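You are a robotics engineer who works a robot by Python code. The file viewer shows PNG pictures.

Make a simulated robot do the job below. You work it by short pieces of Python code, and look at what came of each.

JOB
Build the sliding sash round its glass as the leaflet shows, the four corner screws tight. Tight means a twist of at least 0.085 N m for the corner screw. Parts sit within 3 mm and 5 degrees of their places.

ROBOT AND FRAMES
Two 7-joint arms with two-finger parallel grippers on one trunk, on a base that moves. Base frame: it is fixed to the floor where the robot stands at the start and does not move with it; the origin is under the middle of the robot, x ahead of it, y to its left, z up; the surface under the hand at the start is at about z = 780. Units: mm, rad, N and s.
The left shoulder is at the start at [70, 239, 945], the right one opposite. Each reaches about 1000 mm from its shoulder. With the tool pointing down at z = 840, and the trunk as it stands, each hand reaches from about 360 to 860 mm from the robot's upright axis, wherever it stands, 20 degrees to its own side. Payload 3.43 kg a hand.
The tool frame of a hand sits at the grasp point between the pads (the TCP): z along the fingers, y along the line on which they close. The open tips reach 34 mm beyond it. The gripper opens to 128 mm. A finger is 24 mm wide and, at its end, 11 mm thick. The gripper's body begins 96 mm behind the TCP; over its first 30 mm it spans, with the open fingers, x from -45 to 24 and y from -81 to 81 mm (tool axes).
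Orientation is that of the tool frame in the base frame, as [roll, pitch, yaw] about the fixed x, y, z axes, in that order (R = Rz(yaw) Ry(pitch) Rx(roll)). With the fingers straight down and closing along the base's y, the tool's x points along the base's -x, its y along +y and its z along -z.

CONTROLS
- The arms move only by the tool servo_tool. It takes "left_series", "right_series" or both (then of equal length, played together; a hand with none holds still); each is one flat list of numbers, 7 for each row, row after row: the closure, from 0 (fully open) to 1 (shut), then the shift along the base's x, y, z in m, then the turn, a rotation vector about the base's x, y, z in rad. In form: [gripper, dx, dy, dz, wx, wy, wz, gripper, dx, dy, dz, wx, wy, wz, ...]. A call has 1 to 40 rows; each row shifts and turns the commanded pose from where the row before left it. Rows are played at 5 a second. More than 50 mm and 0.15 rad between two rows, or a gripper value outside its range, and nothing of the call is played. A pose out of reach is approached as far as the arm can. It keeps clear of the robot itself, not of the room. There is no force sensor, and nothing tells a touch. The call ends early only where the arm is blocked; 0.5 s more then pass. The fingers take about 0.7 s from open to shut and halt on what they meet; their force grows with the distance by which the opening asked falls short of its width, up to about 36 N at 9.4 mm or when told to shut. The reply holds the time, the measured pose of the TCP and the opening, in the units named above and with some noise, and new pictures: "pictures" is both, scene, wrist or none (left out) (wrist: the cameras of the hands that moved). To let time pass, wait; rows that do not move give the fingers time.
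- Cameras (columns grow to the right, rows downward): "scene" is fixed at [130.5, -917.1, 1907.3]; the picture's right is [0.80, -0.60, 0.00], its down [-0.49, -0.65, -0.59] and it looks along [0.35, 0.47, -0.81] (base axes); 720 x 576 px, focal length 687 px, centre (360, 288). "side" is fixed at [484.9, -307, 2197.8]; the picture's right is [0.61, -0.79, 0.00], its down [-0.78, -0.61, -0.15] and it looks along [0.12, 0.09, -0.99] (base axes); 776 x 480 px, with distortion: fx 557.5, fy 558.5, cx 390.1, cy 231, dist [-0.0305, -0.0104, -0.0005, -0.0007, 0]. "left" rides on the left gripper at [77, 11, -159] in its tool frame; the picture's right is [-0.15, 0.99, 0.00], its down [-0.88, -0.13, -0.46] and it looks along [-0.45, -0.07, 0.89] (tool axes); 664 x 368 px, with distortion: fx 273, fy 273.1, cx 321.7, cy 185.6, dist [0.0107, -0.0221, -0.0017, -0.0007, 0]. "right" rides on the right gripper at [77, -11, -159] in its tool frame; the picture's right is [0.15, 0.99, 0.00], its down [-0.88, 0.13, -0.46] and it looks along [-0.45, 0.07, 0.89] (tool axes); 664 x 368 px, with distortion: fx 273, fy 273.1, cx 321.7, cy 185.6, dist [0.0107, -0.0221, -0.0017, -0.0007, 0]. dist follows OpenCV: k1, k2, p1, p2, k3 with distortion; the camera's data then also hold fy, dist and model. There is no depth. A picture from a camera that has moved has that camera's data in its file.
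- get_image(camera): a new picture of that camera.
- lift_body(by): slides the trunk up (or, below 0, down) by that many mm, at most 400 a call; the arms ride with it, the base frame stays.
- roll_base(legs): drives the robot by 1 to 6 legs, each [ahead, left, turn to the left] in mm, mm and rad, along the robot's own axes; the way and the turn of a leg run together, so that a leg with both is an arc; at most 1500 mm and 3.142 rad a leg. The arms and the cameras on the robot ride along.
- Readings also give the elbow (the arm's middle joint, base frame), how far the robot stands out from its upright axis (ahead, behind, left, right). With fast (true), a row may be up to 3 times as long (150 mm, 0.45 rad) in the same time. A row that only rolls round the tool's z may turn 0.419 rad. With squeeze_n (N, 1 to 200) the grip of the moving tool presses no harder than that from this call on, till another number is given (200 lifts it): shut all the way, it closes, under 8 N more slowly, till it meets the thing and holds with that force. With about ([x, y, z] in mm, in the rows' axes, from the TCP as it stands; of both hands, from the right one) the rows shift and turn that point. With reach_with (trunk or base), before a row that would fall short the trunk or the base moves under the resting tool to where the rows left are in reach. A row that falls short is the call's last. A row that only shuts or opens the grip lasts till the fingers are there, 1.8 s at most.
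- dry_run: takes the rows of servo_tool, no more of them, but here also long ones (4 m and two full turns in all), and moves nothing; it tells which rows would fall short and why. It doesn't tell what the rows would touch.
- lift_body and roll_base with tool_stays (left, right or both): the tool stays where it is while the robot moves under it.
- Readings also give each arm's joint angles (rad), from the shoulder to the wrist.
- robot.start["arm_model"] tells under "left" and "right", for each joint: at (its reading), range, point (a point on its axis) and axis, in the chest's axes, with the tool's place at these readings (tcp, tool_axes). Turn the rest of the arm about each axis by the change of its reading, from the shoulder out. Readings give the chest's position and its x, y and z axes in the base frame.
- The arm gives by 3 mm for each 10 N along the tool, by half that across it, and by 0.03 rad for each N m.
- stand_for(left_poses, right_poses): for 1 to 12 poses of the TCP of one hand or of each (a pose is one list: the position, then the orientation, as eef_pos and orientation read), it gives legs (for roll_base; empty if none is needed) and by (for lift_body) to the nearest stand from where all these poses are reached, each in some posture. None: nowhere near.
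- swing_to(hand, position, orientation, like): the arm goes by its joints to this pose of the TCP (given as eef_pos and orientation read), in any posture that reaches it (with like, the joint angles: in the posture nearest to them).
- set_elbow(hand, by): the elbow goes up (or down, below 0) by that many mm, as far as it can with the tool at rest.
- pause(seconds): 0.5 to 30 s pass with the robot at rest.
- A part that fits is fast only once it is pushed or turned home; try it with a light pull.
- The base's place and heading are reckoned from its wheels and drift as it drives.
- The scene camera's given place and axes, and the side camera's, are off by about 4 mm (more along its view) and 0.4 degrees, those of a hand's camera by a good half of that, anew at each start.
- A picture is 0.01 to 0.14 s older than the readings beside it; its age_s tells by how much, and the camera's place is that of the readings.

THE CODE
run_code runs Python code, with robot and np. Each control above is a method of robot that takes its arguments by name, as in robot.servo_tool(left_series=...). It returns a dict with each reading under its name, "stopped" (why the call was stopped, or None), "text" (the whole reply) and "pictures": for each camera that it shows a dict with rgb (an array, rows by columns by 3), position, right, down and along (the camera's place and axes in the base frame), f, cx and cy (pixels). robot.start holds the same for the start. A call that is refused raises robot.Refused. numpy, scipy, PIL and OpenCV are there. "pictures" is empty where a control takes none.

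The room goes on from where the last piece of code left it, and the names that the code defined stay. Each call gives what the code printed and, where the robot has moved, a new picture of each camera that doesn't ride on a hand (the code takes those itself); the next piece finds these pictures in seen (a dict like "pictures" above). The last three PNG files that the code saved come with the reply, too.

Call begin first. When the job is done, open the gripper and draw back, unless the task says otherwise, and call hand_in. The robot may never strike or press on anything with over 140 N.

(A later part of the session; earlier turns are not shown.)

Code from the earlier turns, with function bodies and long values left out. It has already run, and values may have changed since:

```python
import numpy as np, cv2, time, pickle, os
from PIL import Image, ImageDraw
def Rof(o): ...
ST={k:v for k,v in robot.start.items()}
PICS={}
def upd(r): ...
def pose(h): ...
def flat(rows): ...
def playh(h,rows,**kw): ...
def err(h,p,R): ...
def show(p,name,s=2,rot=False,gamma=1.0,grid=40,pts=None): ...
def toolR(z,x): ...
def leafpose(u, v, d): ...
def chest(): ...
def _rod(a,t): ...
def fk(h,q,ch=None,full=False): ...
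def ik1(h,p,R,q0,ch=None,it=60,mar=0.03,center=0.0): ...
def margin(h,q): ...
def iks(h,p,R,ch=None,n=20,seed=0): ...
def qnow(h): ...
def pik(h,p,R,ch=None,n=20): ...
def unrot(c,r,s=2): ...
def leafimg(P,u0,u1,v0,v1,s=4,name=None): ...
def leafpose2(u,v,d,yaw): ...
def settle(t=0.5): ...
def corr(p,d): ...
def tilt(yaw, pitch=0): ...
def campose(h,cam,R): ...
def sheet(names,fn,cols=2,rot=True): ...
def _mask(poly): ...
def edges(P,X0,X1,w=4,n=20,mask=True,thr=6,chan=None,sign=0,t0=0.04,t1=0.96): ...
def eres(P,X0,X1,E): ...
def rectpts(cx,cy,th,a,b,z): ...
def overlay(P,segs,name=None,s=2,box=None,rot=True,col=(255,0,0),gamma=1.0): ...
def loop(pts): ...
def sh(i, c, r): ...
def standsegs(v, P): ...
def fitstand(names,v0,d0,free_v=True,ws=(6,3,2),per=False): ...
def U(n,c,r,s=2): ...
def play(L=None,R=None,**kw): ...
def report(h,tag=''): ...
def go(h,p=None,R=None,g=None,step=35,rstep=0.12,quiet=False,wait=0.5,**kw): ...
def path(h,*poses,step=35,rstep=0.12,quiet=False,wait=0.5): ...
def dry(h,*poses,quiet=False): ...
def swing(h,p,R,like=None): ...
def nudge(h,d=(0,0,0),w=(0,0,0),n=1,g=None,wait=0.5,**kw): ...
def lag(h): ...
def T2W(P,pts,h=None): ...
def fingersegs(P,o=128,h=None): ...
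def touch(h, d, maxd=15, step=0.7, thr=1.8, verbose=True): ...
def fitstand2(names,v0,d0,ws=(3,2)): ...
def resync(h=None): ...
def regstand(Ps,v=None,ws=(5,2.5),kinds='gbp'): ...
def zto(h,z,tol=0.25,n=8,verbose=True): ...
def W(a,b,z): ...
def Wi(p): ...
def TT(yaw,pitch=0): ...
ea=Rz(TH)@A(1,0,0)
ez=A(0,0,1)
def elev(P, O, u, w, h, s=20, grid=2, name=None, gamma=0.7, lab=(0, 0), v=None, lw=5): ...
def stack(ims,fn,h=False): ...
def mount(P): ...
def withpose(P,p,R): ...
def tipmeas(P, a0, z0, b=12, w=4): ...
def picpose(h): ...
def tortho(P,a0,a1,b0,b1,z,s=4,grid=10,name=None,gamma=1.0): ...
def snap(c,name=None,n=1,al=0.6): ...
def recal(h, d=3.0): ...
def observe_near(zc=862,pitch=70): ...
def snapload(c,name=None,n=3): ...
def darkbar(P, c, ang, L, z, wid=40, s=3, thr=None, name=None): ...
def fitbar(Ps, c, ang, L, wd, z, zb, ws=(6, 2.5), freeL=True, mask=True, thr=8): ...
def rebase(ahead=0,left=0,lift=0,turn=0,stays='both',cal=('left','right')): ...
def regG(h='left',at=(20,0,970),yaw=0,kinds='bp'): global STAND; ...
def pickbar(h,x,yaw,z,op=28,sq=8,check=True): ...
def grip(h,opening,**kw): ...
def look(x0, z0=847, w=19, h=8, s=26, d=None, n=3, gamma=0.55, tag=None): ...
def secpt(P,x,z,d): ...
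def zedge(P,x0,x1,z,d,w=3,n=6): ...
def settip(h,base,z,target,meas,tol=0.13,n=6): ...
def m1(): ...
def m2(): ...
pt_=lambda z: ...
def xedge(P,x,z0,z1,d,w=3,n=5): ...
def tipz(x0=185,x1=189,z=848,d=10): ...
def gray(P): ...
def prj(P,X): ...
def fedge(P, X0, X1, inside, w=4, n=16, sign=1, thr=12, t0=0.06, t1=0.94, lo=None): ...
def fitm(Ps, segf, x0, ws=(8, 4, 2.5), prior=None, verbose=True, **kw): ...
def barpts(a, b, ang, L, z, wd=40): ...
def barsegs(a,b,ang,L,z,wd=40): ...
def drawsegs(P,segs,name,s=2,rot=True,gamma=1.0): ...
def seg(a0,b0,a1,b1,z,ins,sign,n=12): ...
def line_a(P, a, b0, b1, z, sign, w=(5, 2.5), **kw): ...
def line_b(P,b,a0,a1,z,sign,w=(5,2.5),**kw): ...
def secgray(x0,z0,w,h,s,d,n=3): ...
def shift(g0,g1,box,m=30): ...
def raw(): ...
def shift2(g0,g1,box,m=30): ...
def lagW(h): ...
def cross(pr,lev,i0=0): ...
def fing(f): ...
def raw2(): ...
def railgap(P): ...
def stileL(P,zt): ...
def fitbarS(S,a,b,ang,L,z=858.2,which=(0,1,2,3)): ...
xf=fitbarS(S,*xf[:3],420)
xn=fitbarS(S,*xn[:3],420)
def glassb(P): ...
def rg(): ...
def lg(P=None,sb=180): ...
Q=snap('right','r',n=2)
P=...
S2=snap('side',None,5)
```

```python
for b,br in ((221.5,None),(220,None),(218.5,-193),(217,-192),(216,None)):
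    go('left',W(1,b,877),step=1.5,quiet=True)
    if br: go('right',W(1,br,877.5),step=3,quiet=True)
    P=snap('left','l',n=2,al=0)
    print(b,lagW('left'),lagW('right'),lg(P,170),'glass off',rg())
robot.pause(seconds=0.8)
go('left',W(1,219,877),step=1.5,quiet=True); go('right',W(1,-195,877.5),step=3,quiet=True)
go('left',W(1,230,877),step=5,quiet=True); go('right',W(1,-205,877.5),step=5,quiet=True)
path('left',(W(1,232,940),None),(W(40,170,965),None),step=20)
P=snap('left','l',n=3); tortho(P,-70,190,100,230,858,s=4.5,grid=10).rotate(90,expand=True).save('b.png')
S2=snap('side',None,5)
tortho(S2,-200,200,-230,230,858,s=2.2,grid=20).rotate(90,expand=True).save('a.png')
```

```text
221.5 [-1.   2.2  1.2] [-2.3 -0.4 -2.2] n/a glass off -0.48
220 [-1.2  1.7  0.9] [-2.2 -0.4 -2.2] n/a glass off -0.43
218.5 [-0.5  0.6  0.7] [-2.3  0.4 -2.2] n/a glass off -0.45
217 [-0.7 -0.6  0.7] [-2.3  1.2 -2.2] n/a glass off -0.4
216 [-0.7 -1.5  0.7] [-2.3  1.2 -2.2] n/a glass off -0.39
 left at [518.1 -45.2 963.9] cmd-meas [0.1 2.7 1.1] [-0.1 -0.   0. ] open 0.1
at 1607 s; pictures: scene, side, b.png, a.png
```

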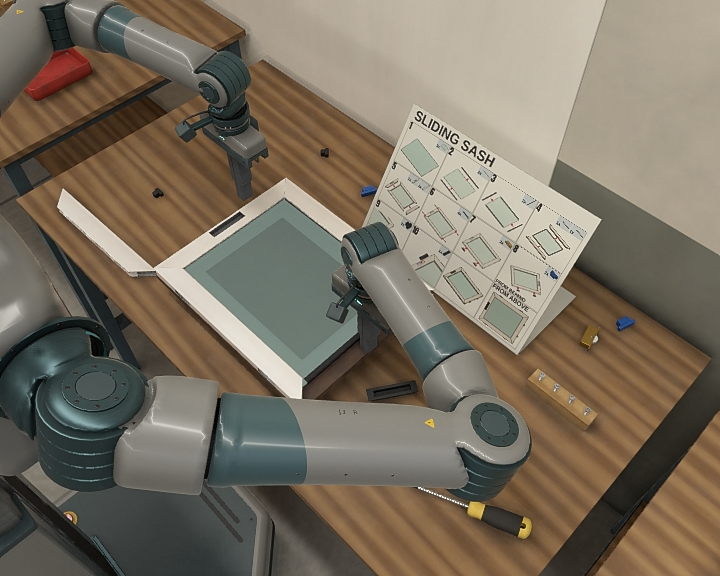

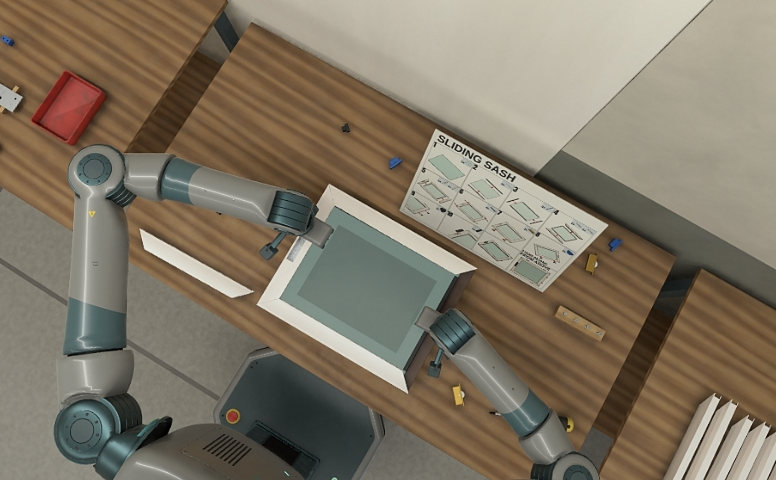

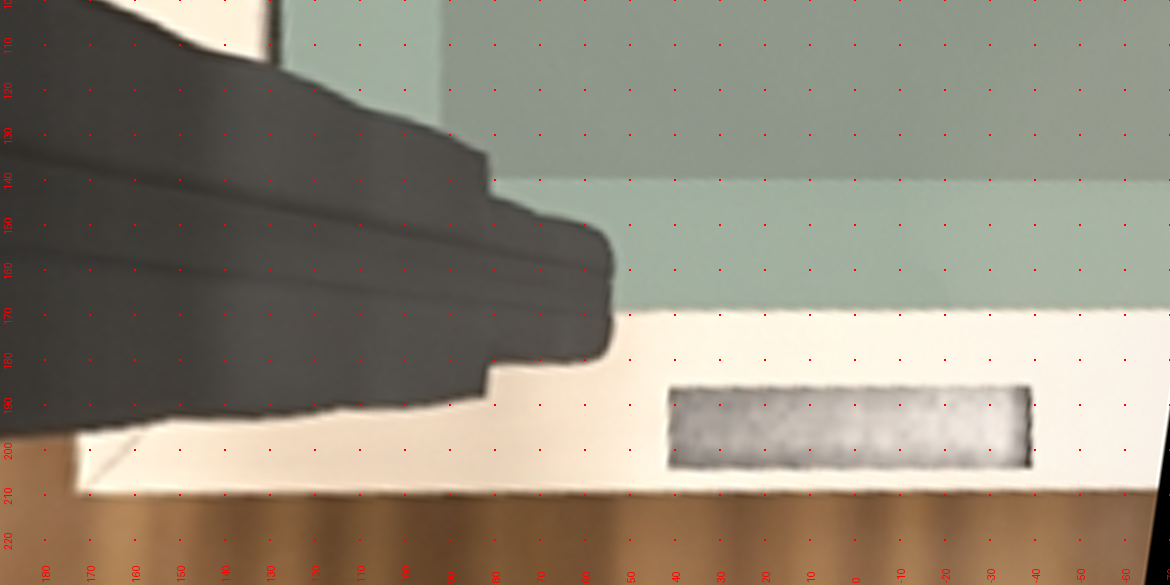

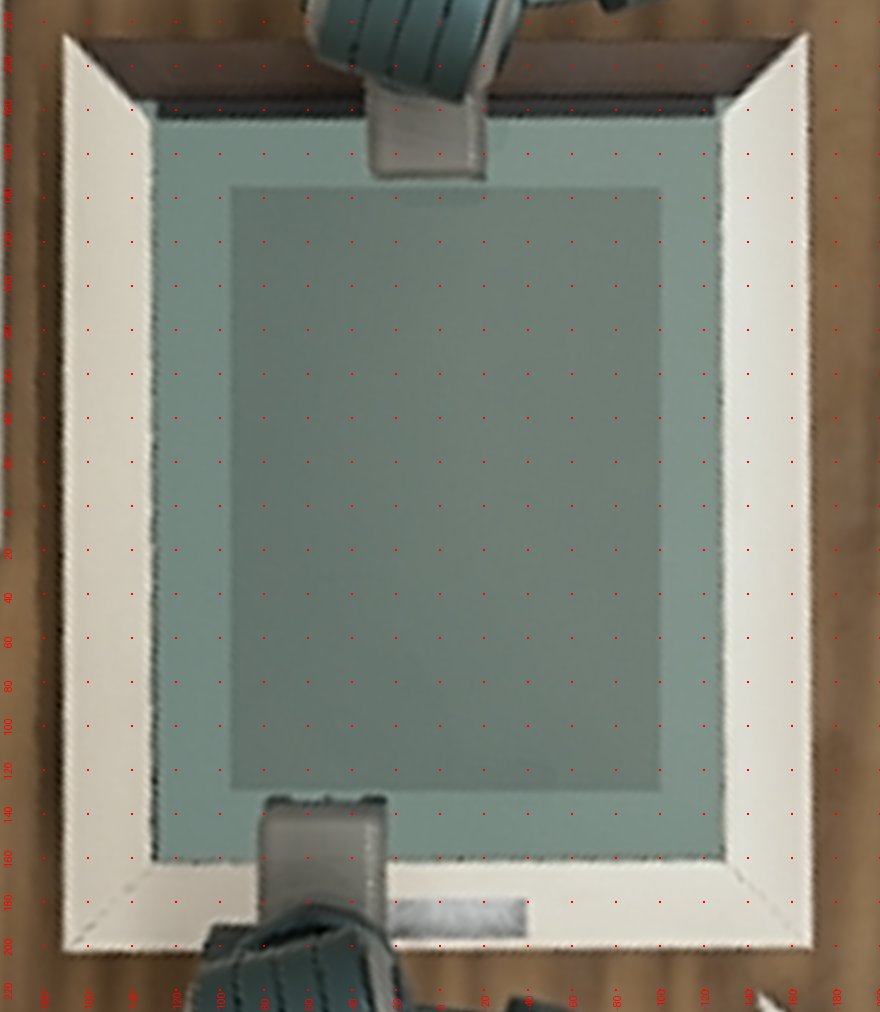

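```python
path('right',(W(1,-207,930),None),(W(-20,-380,1030),TT(0)),step=25)
grip('left',128)
ps=[(W(-60,330,975),TT(0)),(W(-120,411,965),TT(1.5,-8))]
print(dry('left',*ps)); 
print(dry('left',(W(-60,330,975),TT(0)),(W(-150,411,900),TT(91.5)),(W(-178,411,828),TT(91.5)),(W(-150,411,920),TT(91.5)),(W(-20,250,960),TT(40)),(W(1,-210,950),TT(0)),(W(1,-210,887),TT(0))))
print(ST['chest position'])
```

```text
right at [ 533.1 -594.5 1032.5] cmd-meas [-0.7 -1.1 -2.5] [ 0.1 -0.2 -0.4] open 0.0
left opening 127.7
3 rows: every row is in reach
True
16 rows: every row is in reach
True
[0.9, -279.5, 1247.4]
at 1614 s; pictures: scene, side
```

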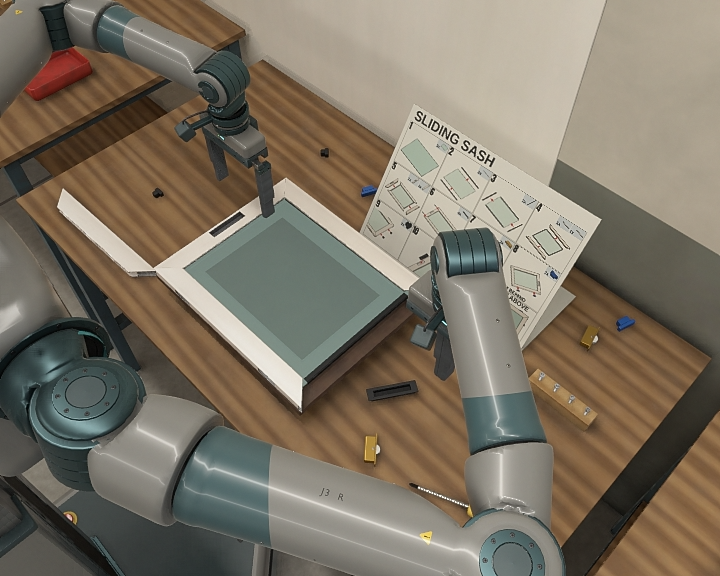

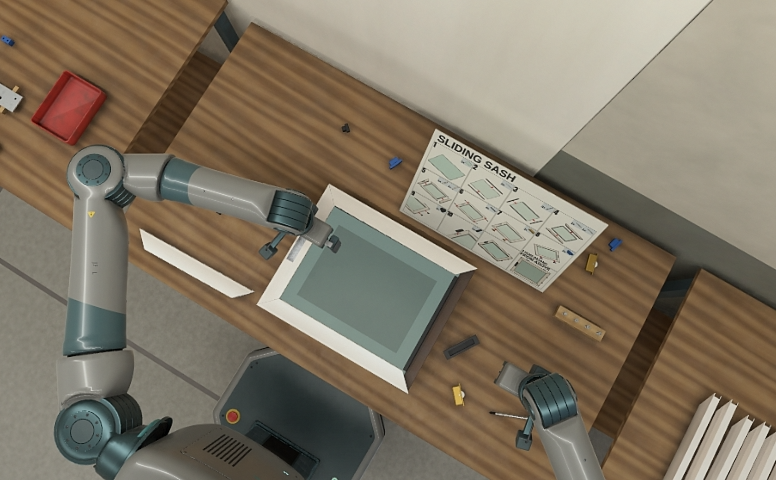

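```python
path('left',(W(-60,330,975),TT(0)),(W(-115,411,965),TT(1.5,-8)))
T3=snap('left','T3',n=2)
path('left',(W(-135,420,930),TT(60)),(W(-160,425,915),TT(91.5)))
T4=snap('left','T4',n=2)
xs=[fitm([P],lambda x,P:barsegs(x[0],x[1],x[2],341.5,798.3,40.6),[-159,411,181.5],ws=(7,3,2),lo=170,prior=[8,8,3]) for P in (T3,T4)]
drawsegs(T3,barsegs(*xs[0],341.5,798.3,40.6),'b.png'); drawsegs(T4,barsegs(*xs[1],341.5,798.3,40.6),'c.png')
```

```text
left at [332.6 173.6 963.3] cmd-meas [-0.3  2.   1.7] [-0.1  0.1  0.1] open 127.7
 left at [287.6 182.6 913.5] cmd-meas [-1.8  0.8  1.5] [-0.2 -0.4  0.3] open 127.7
fit [-156.09  416.06  181.72] rms 0.26 n [[24, 8, 24, 8]]
fit [-156.8   415.13  181.78] rms 0.36 n [[20, 8, 22, 0]]
at 1621 s; pictures: scene, side, b.png, c.png
```

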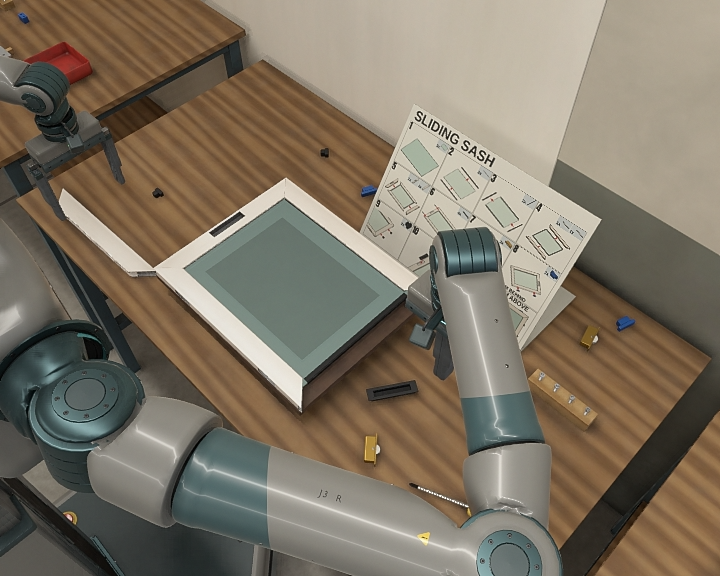

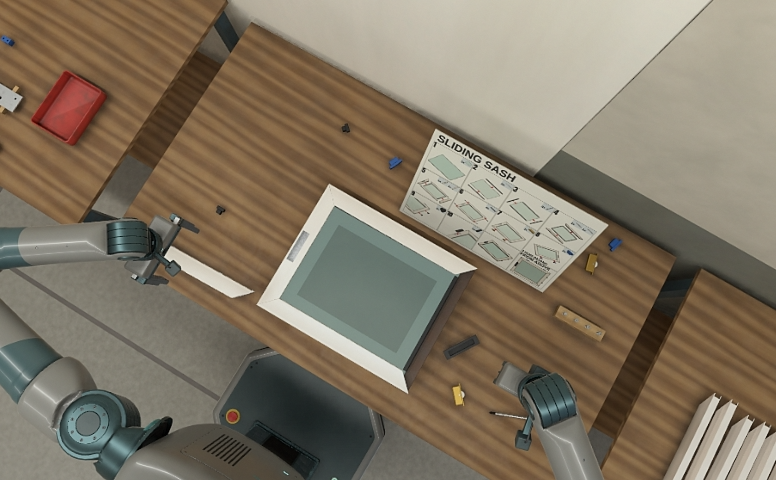

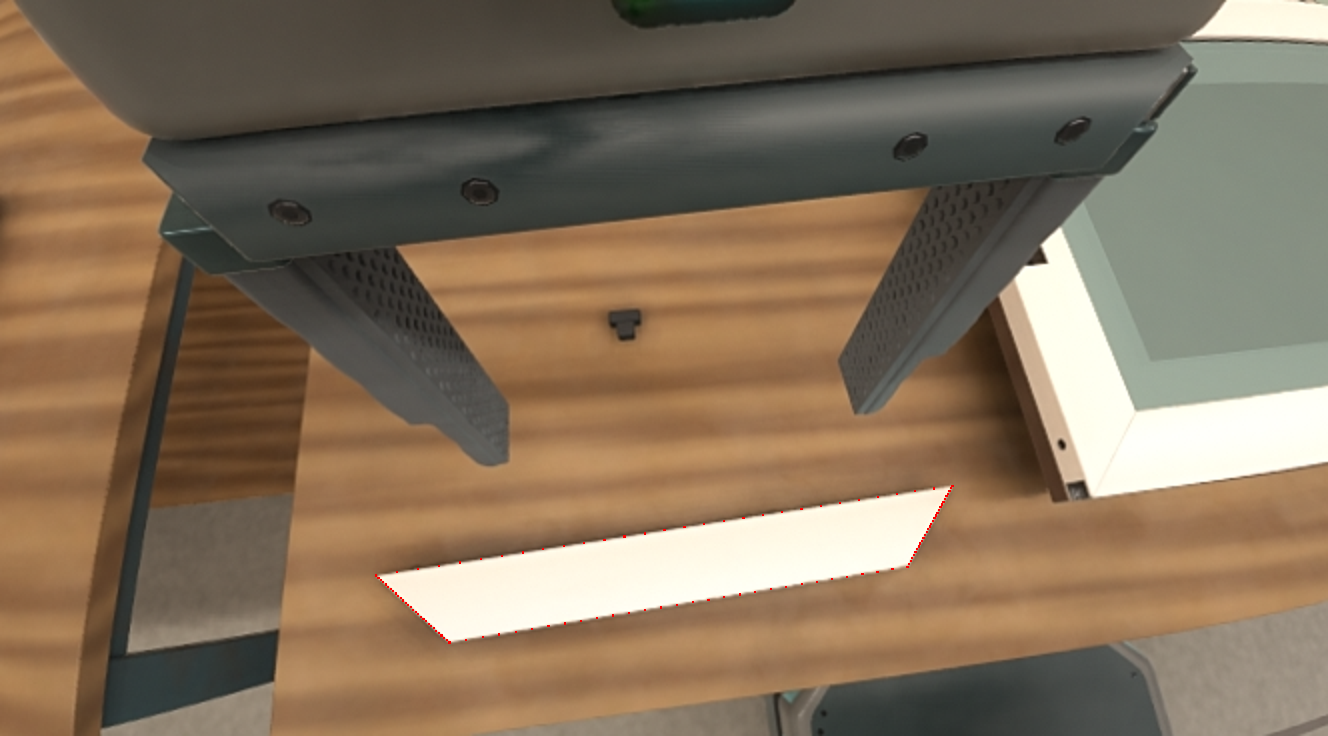

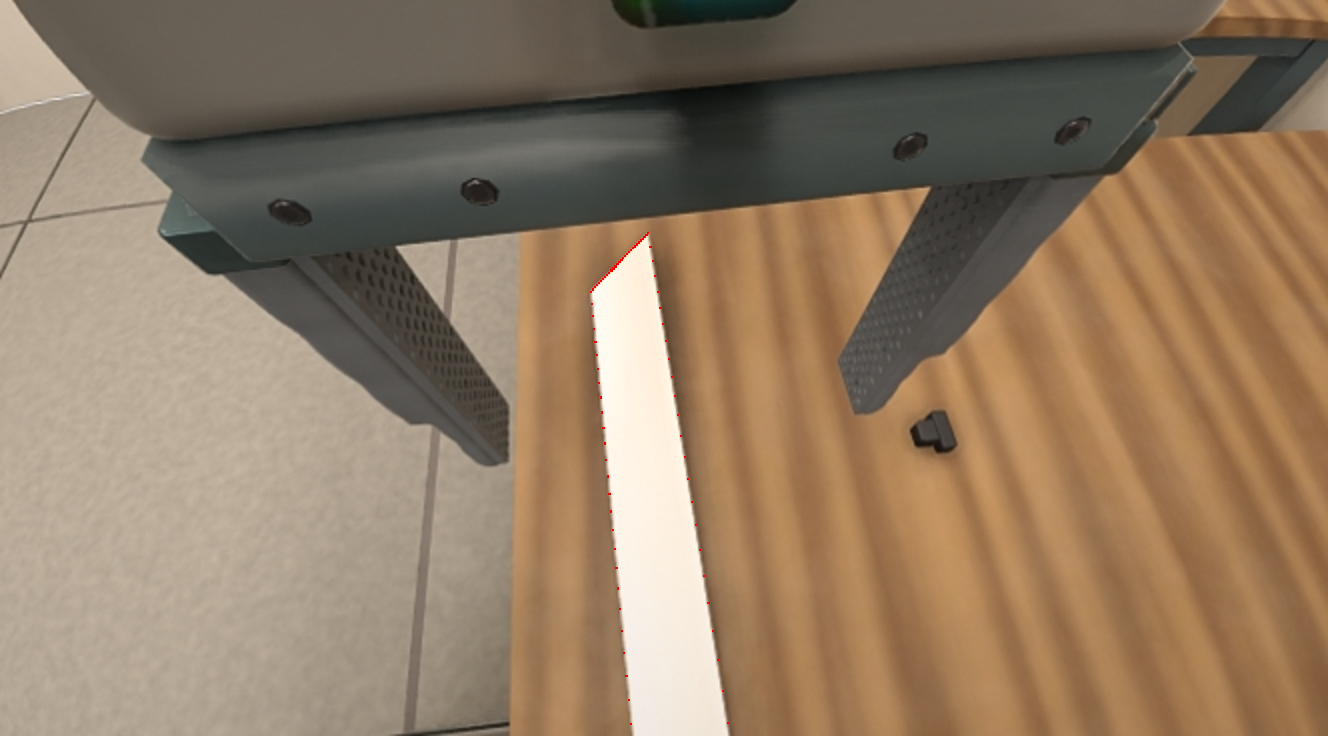

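```python
grip('left',54)
cS=W(-177.2,415.6,829.2); RS=TT(91.75)
path('left',(cS+ez*40,RS)); go('left',cS+ez*10,RS,step=15); go('left',cS,RS,step=5)
P=snap('left','l',n=2); show(P,'l.png',rot=True)
x=fitm([P],lambda x,P:[barsegs(x[0],415.6,x[1],341,798.3,x[2])[i] for i in (0,2)],[-156.7,181.75,40.3],ws=(5,2),lo=170,t0=.36,t1=.64)
if abs(x[0]+157)<2.5:
    grip('left',0,squeeze_n=30); zpick=pose('left')[0][2]; print(zpick)
    go('left',cS+ez*15,RS,step=5)
    P=snap('left','l',n=2); show(P,'r.png',rot=True); print(ST['left_opening'])
```

```text
left opening 54.4
 left at [270.8 169.5 870.1] cmd-meas [-0.8  2.3 -0.9] [-0.  -0.5  0.1] open 54.4
 left at [270.7 170.9 840.3] cmd-meas [-0.7  0.9 -1.1] [-0.  -0.6  0.1] open 54.4
 left at [271.3 170.  829. ] cmd-meas [-1.3  1.8  0.2] [-0.  -0.4  0.1] open 54.4
fit [-157.48  181.61   39.9 ] rms 0.11 n [[24, 24]]
left opening 39.3
827.7
 left at [272.  171.8 843.9] cmd-meas [-2.   0.   0.3] [-0.1 -0.3  0.1] open 39.3
39.3
at 1631 s; pictures: scene, side, l.png, r.png
```

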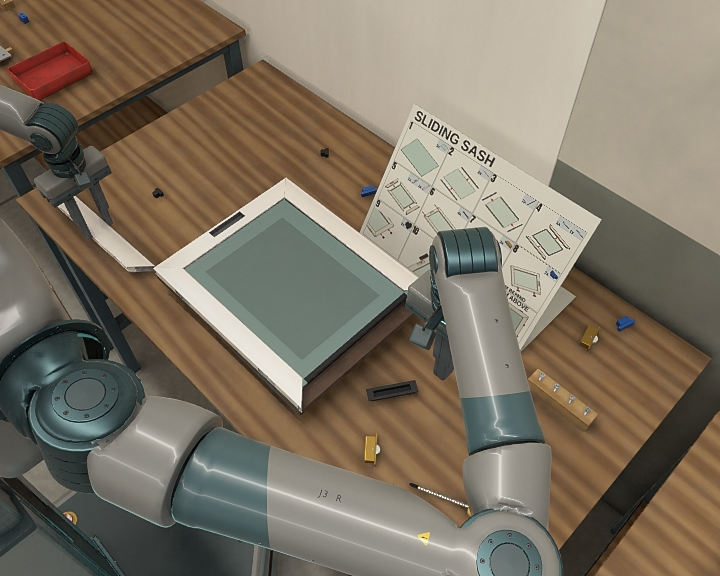

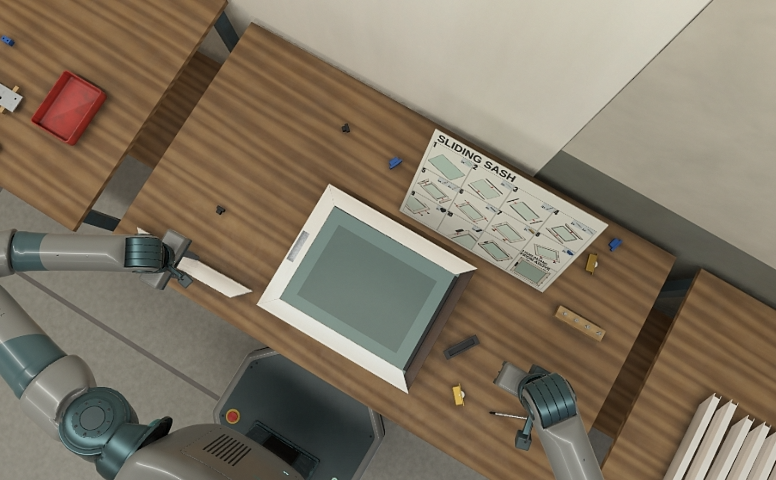

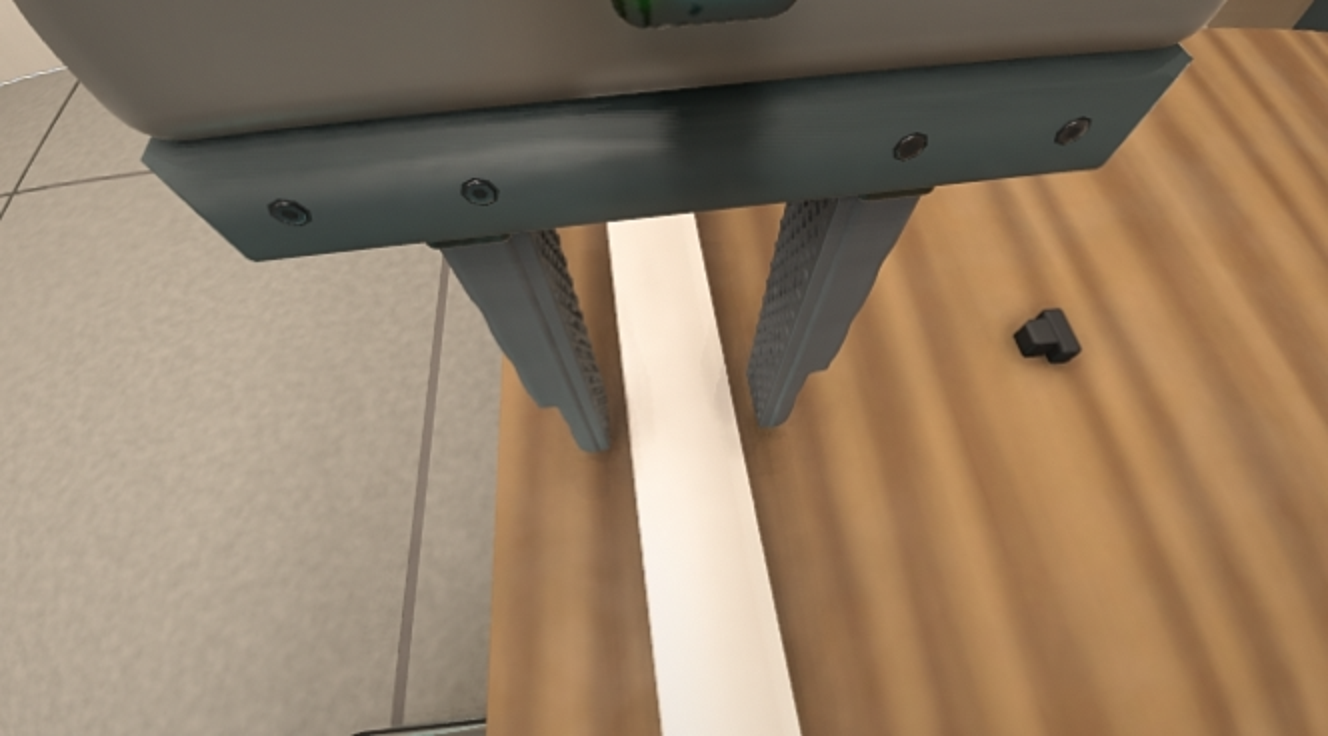

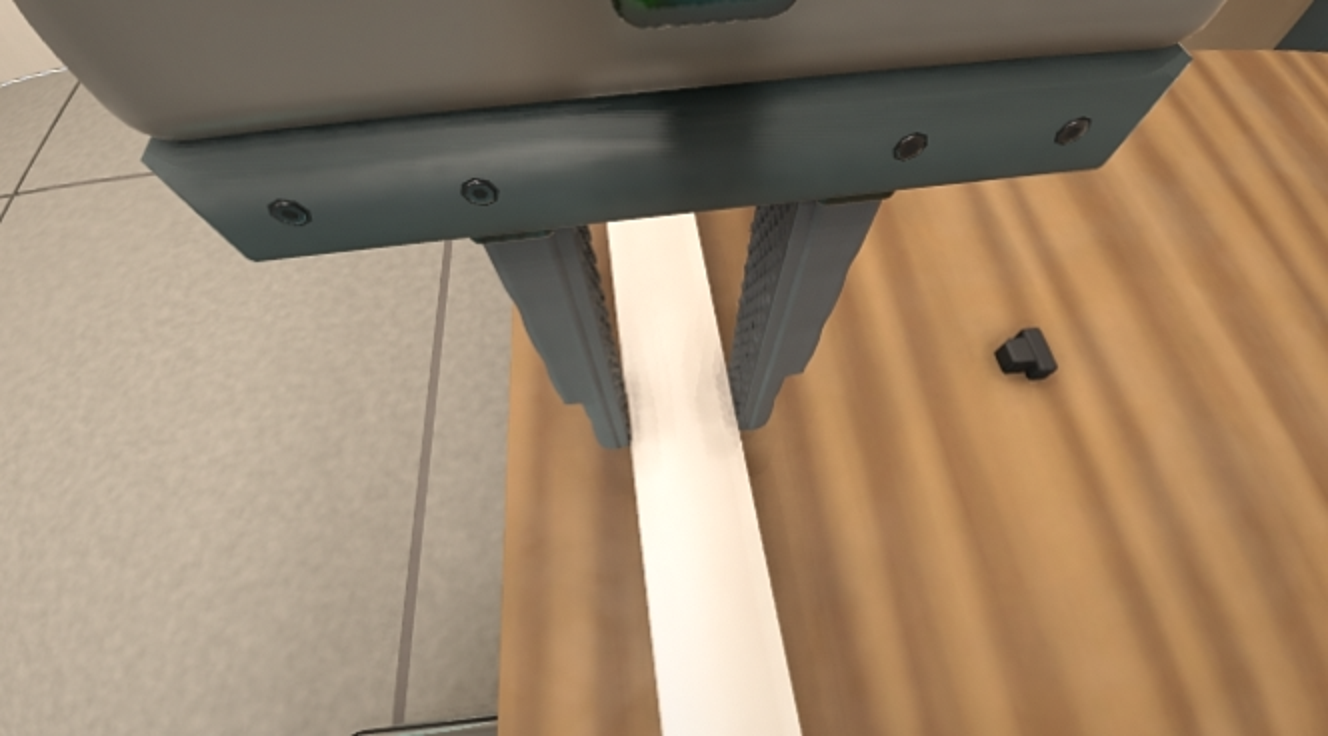

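```python
path('right',(W(-40,-470,1030),TT(0)),step=25)
path('left',(cS+ez*50+ea*5,RS),(W(-150,415,935),RS),(W(-20,280,955),TT(40)),(W(1,0,950),TT(0)),(W(1,-210,945),TT(0)),step=25,rstep=0.08)
go('left',W(1,-210,900),TT(0),step=12); go('left',W(1,-210,892),TT(0),step=4)
P=snap('left','l',n=2); show(P,'l.png',rot=True)
print('gasket inner',line_b(P,-170,-80,-20,852.6,1),'stile inner',line_b(P,-190,-80,-20,862,-1),'outer',line_b(P,-230,-80,-20,862,1))
S=snap('side',None,5)
xf=fitbarS(S,*xf[:3],420,which=(0,1,2,3)); xn=fitbarS(S,*xn[:3],420); xr=fitbarS(S,2.5,-236,90,340,z=862)
tortho(S,-200,200,-260,-120,858,s=3,grid=10).rotate(90,expand=True).save('a.png')
```

```text
right at [ 526.  -684.8 1032.1] cmd-meas [-1.4 -2.6 -2.1] [ 0.2 -0.1 -0.4] open 0.0
 left at [ 529.9 -427.7  946.2] cmd-meas [ 0.5  3.4 -1.2] [-0.2  0.1 -0.3] open 39.3
 left at [ 530.6 -427.2  899.1] cmd-meas [-0.2  2.9  0.9] [-0.2  0.1 -0.3] open 39.3
 left at [ 530.9 -426.3  890.8] cmd-meas [-0.5  2.   1.2] [-0.2  0.1 -0.3] open 39.3
gasket inner [-171.078 -170.947] stile inner [-190.679 -190.507] outer [-230.401 -230.231]
fit [171.19  -5.67 180.    -0.24] rms 0.07 n [[24, 3, 24, 7]]
fit [-167.87   -7.84    0.3    -0.43] rms 0.05 n [[23, 7, 24, 0]]
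fit [   1.39 -234.83   90.3    -0.08] rms 0.21 n [[9, 7, 10, 8]]
at 1646 s; pictures: scene, side, l.png, a.png
```

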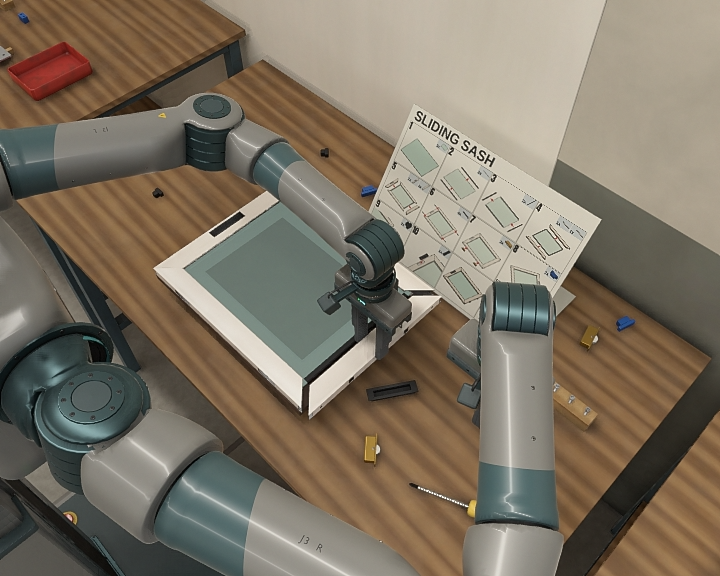

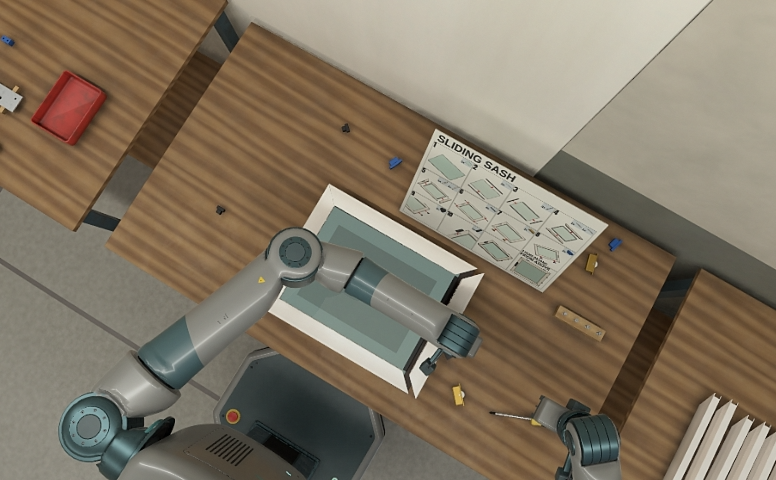

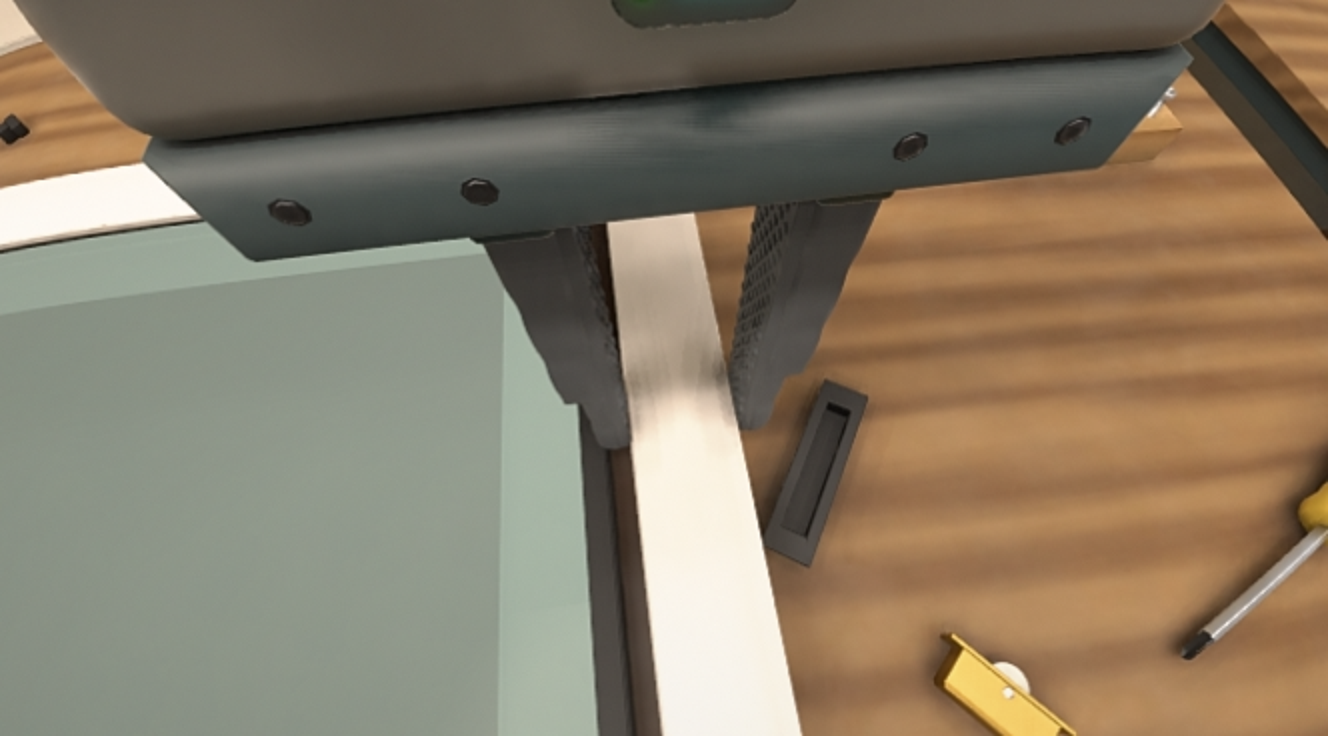

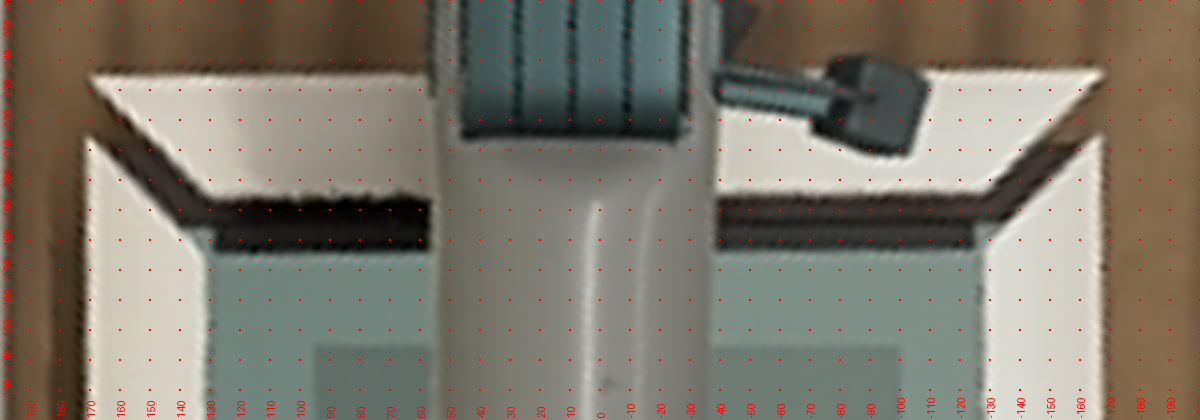

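```python
go('left',W(2.1,-203,891),TT(0),step=3); go('left',W(2.1,-203,888),TT(0),step=1.5)
P=snap('left','l',n=2,al=0)
print('gasket inner',line_b(P,-170,-80,-20,852.6,1),'stile inner',line_b(P,-183.5,-80,-20,858.3,-1),'outer',line_b(P,-223.5,-80,-20,858.3,1))
tortho(P,-100,100,-240,-150,856,s=5,grid=10,gamma=0.7).rotate(90,expand=True).save('b.png')
```

```text
left at [ 532.3 -419.4  889.3] cmd-meas [-1.7  2.2  1.7] [-0.2  0.1 -0.3] open 39.3
 left at [ 532.9 -420.2  889. ] cmd-meas [-2.3  3.  -1. ] [-0.2  0.1 -0.3] open 39.3
gasket inner [-172.789 -172.583] stile inner [-185.742 -185.493] outer [-225.808 -225.596]
at 1649 s; pictures: scene, side, b.png
```

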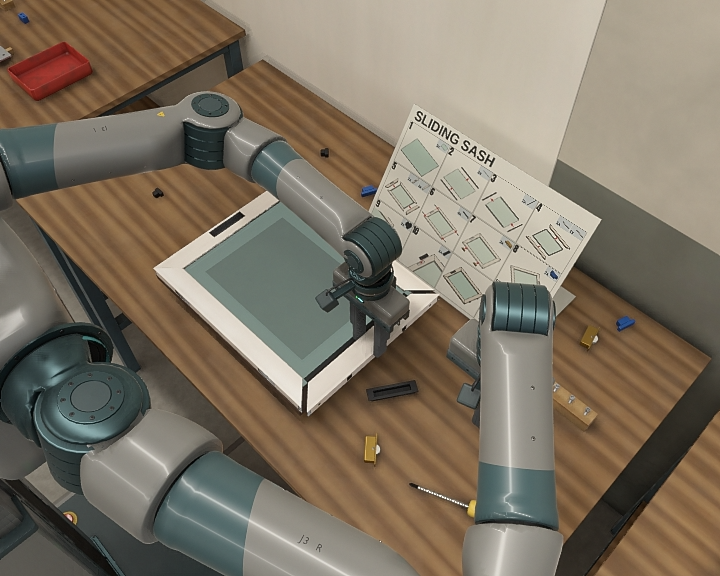

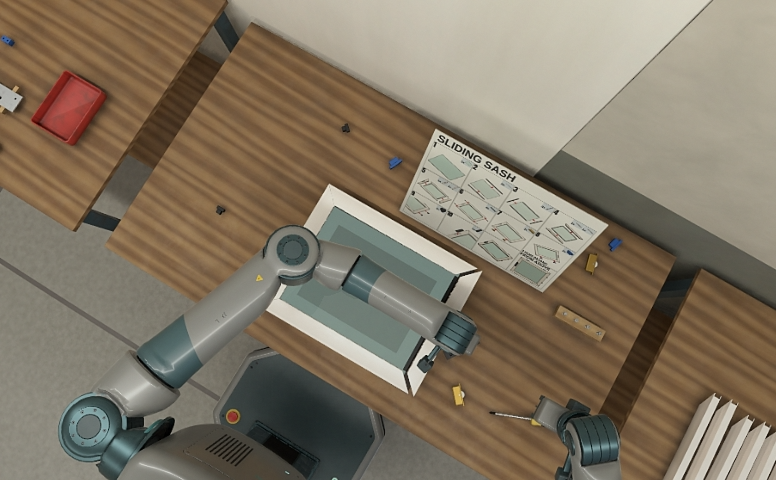

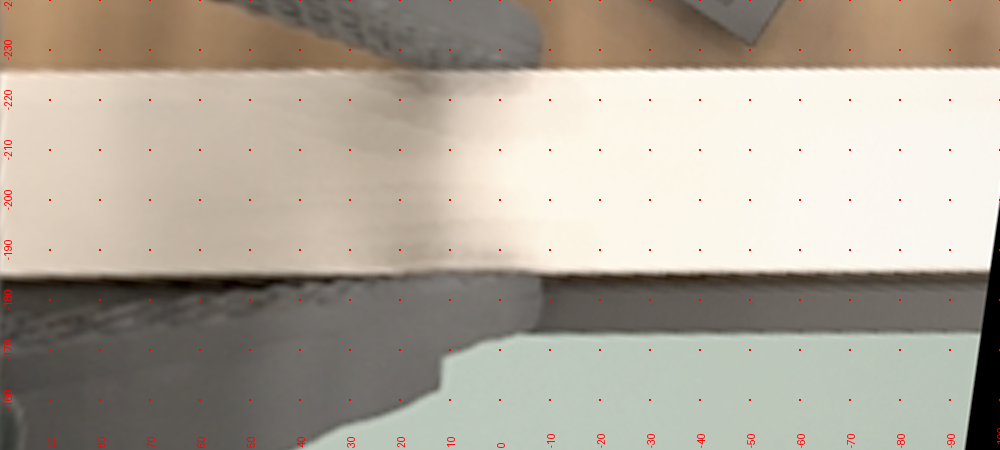

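```python
grip('left',48,squeeze_n=200)
nudge('left',ez*8,n=3); nudge('left',ez*25,n=2)
P=snap('left','l',n=2)
print('gasket inner',line_b(P,-171,-80,-20,852.6,1),'stile inner',line_b(P,-184,-80,-20,858.3,-1),'outer',line_b(P,-224,-80,-20,858.3,1))
path('left',(W(1,-150,960),None),(W(1,232,950),None),step=30); grip('left',0)
go('left',W(1,230,885),step=15,quiet=True); go('left',W(1,230,877),step=4)
path('right',(W(-20,-330,980),TT(0)),(W(1,-245,930),TT(0)),(W(1,-245,885),TT(0)),step=25); go('right',W(1,-245,877.5),step=4)
Q=snap('right','r',n=2); tortho(Q,-100,100,-260,-150,856,s=5,grid=10,gamma=0.7).rotate(90,expand=True).save('b.png')
```

```text
left opening 48.1
gasket inner [-171.15  -171.045] stile inner [-183.947 -183.772] outer [-223.943 -223.822]
 left at [472.7  10.8 949.4] cmd-meas [-1.5  2.9  0.6] [-0.2 -0.  -0.2] open 48.1
left opening 0.1
 left at [474.9   9.8 876.4] cmd-meas [-3.4  2.   0.6] [-0.3 -0.  -0.2] open 0.1
 right at [ 535.8 -455.9  886.6] cmd-meas [-0.7 -3.1 -1.6] [ 0.2 -0.1 -0.4] open 0.0
 right at [ 536.9 -456.5  880.4] cmd-meas [-1.8 -2.5 -2.9] [ 0.2 -0.1 -0.4] open 0.0
at 1667 s; pictures: scene, side, b.png
```

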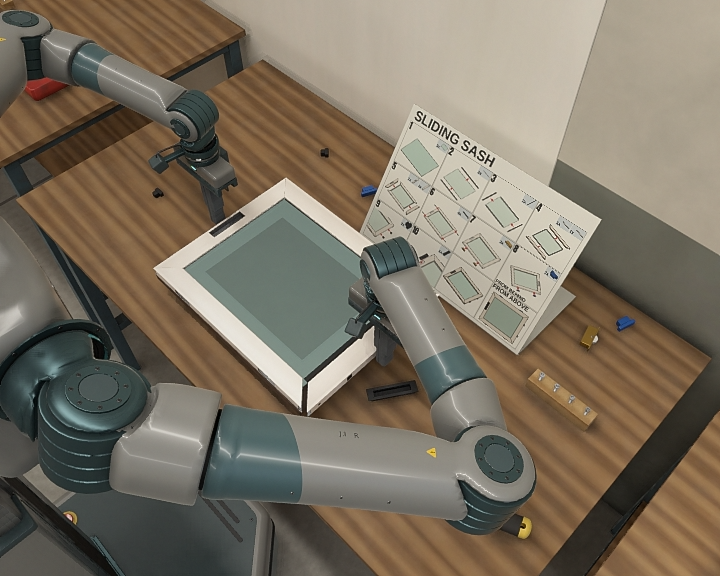

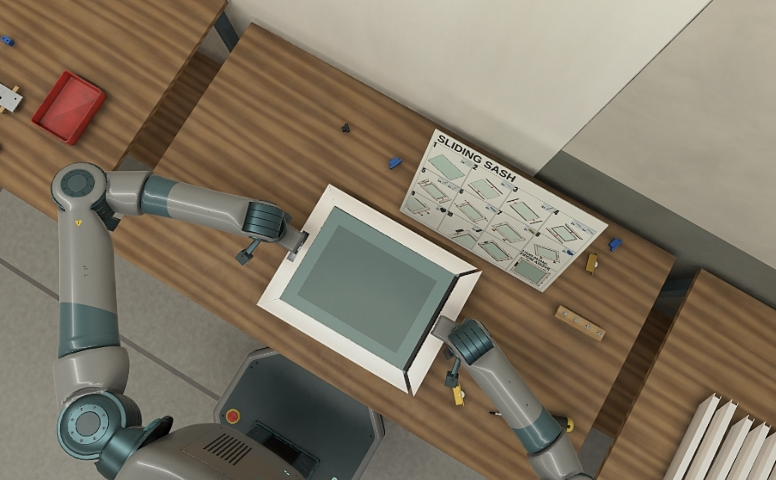

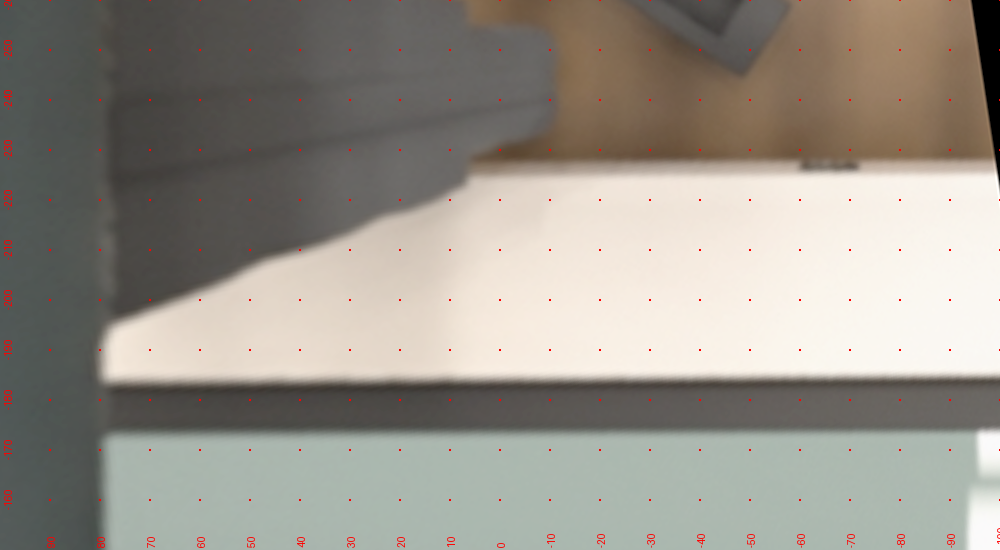

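```python
go('left',W(1,220.8,877),step=3,quiet=True)
def rs(sb):
    Q=snap('right','r',n=2,al=0)
    try:
        pd=line_b(Q,-141.5,-75,-25,846.5,-1,w=(8,3),thr=1); s=line_b(Q,sb,-75,-25,858.2,-1,w=(8,3))
        return round(s.mean()-pd.mean()+31,2)
    except Exception: return None
print(rs(-185))
for b in (-238,-235,-232,-229,-227):
    go('right',W(1,b,877.5),step=1.5,quiet=True); print(b,lagW('right'),lagW('left'),rs(b+52.5))
    if lagW('right')[1]>0.3: break
S=snap('side',None,5)
tortho(S,-200,200,-230,230,858,s=2.2,grid=20).rotate(90,expand=True).save('a.png')
```

```text
-14.19
-238 [-0.9 -1.6 -1.8] [-2.7  1.3 -0.7] -14.16
-235 [-1.9 -1.6 -1.1] [-2.7  1.3 -0.7] -12.51
-232 [-2.6 -1.7 -1.7] [-2.7  1.3 -0.7] -9.36
-229 [-1.8 -0.8 -0.4] [-2.7  1.3 -0.7] -6.55
-227 [-2.1 -1.5 -1. ] [-2.8  1.2 -0.7] -4.11
at 1677 s; pictures: scene, side, a.png
```

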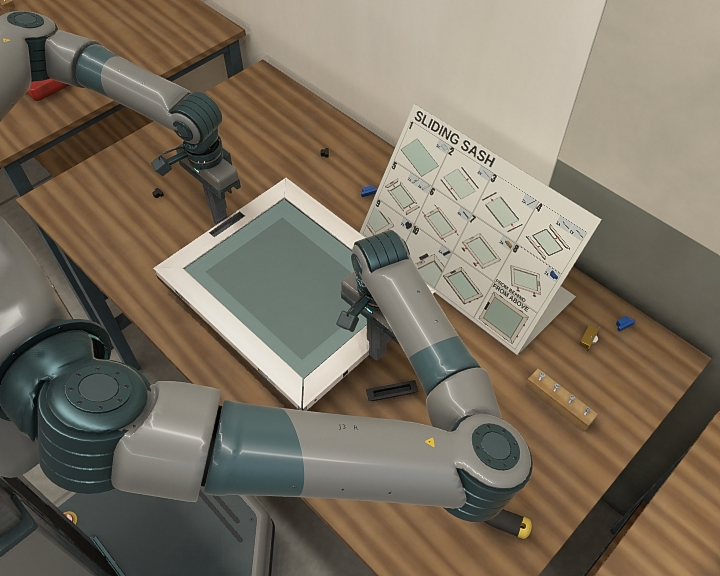

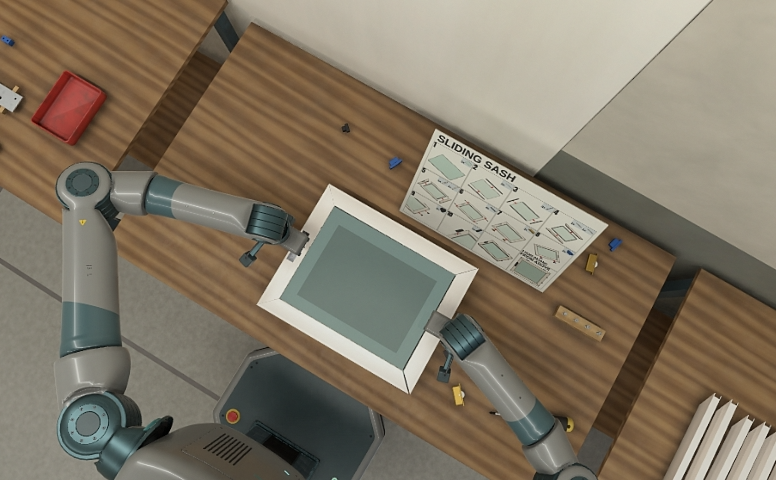

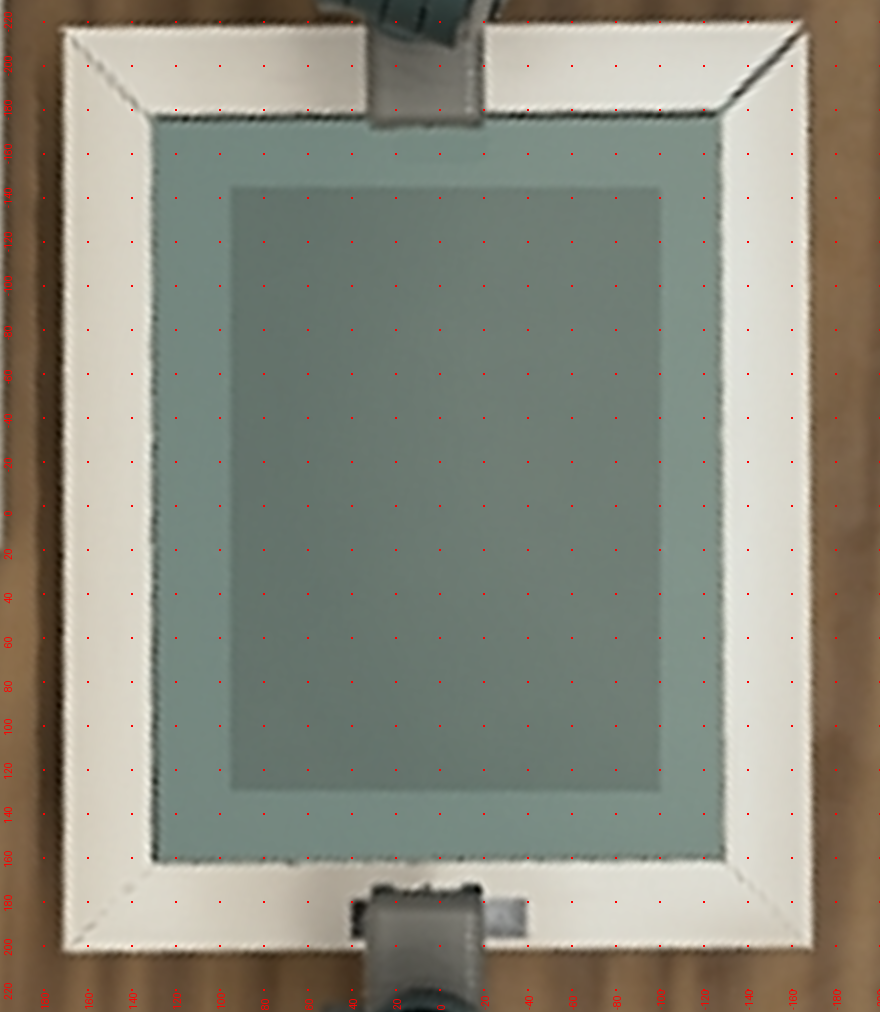

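```python
for b,bl in ((-225,None),(-223.5,None),(-222,219.3),(-220.8,218.2)):
    go('right',W(1,b,877.5),step=1.5,quiet=True)
    if bl: go('left',W(1,bl,877),step=3,quiet=True)
    print(b,lagW('right'),lagW('left'),rs(-172))
robot.pause(seconds=0.5)
go('right',W(1,-223,877.5),step=1.5,quiet=True); go('left',W(1,221,877),step=3,quiet=True)
go('right',W(1,-234,877.5),step=5,quiet=True); go('left',W(1,231,877),step=5,quiet=True)
path('right',(W(1,-236,930),None),(W(-40,-420,1030),TT(0)),step=25)
path('left',(W(1,233,930),None),step=25); grip('left',128)
def corners(name='a.png',z=925):
    ims=[]
    for (a,b) in ((150,190),(150,-190),(-150,190),(-150,-190)):
        path('left',(W(a+55,b-11,z),TT(0)),quiet=True)
        P=snap('left',None,2); ims.append(tortho(P,a-35,a+30,b-35,b+35,858,s=7,grid=10,gamma=1.6)); PICS['c%d%d'%(a,b)]=P
    I=np.vstack([np.hstack([np.array(i) for i in ims[:2]]),np.hstack([np.array(i) for i in ims[2:]])]); Image.fromarray(I).save(name)
print(dry('left',(W(205,179,925),TT(0)),(W(205,-201,925),TT(0)),(W(-95,179,925),TT(0)),(W(-95,-201,925),TT(0))))
```

```text
-225 [-2.6 -3.2 -0.7] [-2.7  1.3 -0.7] -1.88
-223.5 [-2.6 -1.1 -1. ] [-2.6  1.6 -0.8] -1.1
-222 [-2.7  0.1 -1. ] [-2.2  2.7  1.3] -1.33
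-220.8 [-2.4  2.1 -0.6] [-2.1  1.7  1.2] -1.07
 right at [ 519.6 -634.3 1030.8] cmd-meas [-1.7 -3.6 -0.8] [ 0.2 -0.1 -0.4] open 0.0
 left at [473.8  10.5 928.7] cmd-meas [-2.7  4.2  1.3] [-0.3 -0.2 -0.1] open 0.1
left opening 128.0
15 rows: left hand would fall short: row 6 (row 6: joint 2 at its end (1 is at the shoulder); short by 33.0 mm and 0.0 rad; another posture of the arm reaches the last pose; with reach_with the robot looks for a place from which the rows are in reach)
False
at 1695 s; pictures: scene, side
```

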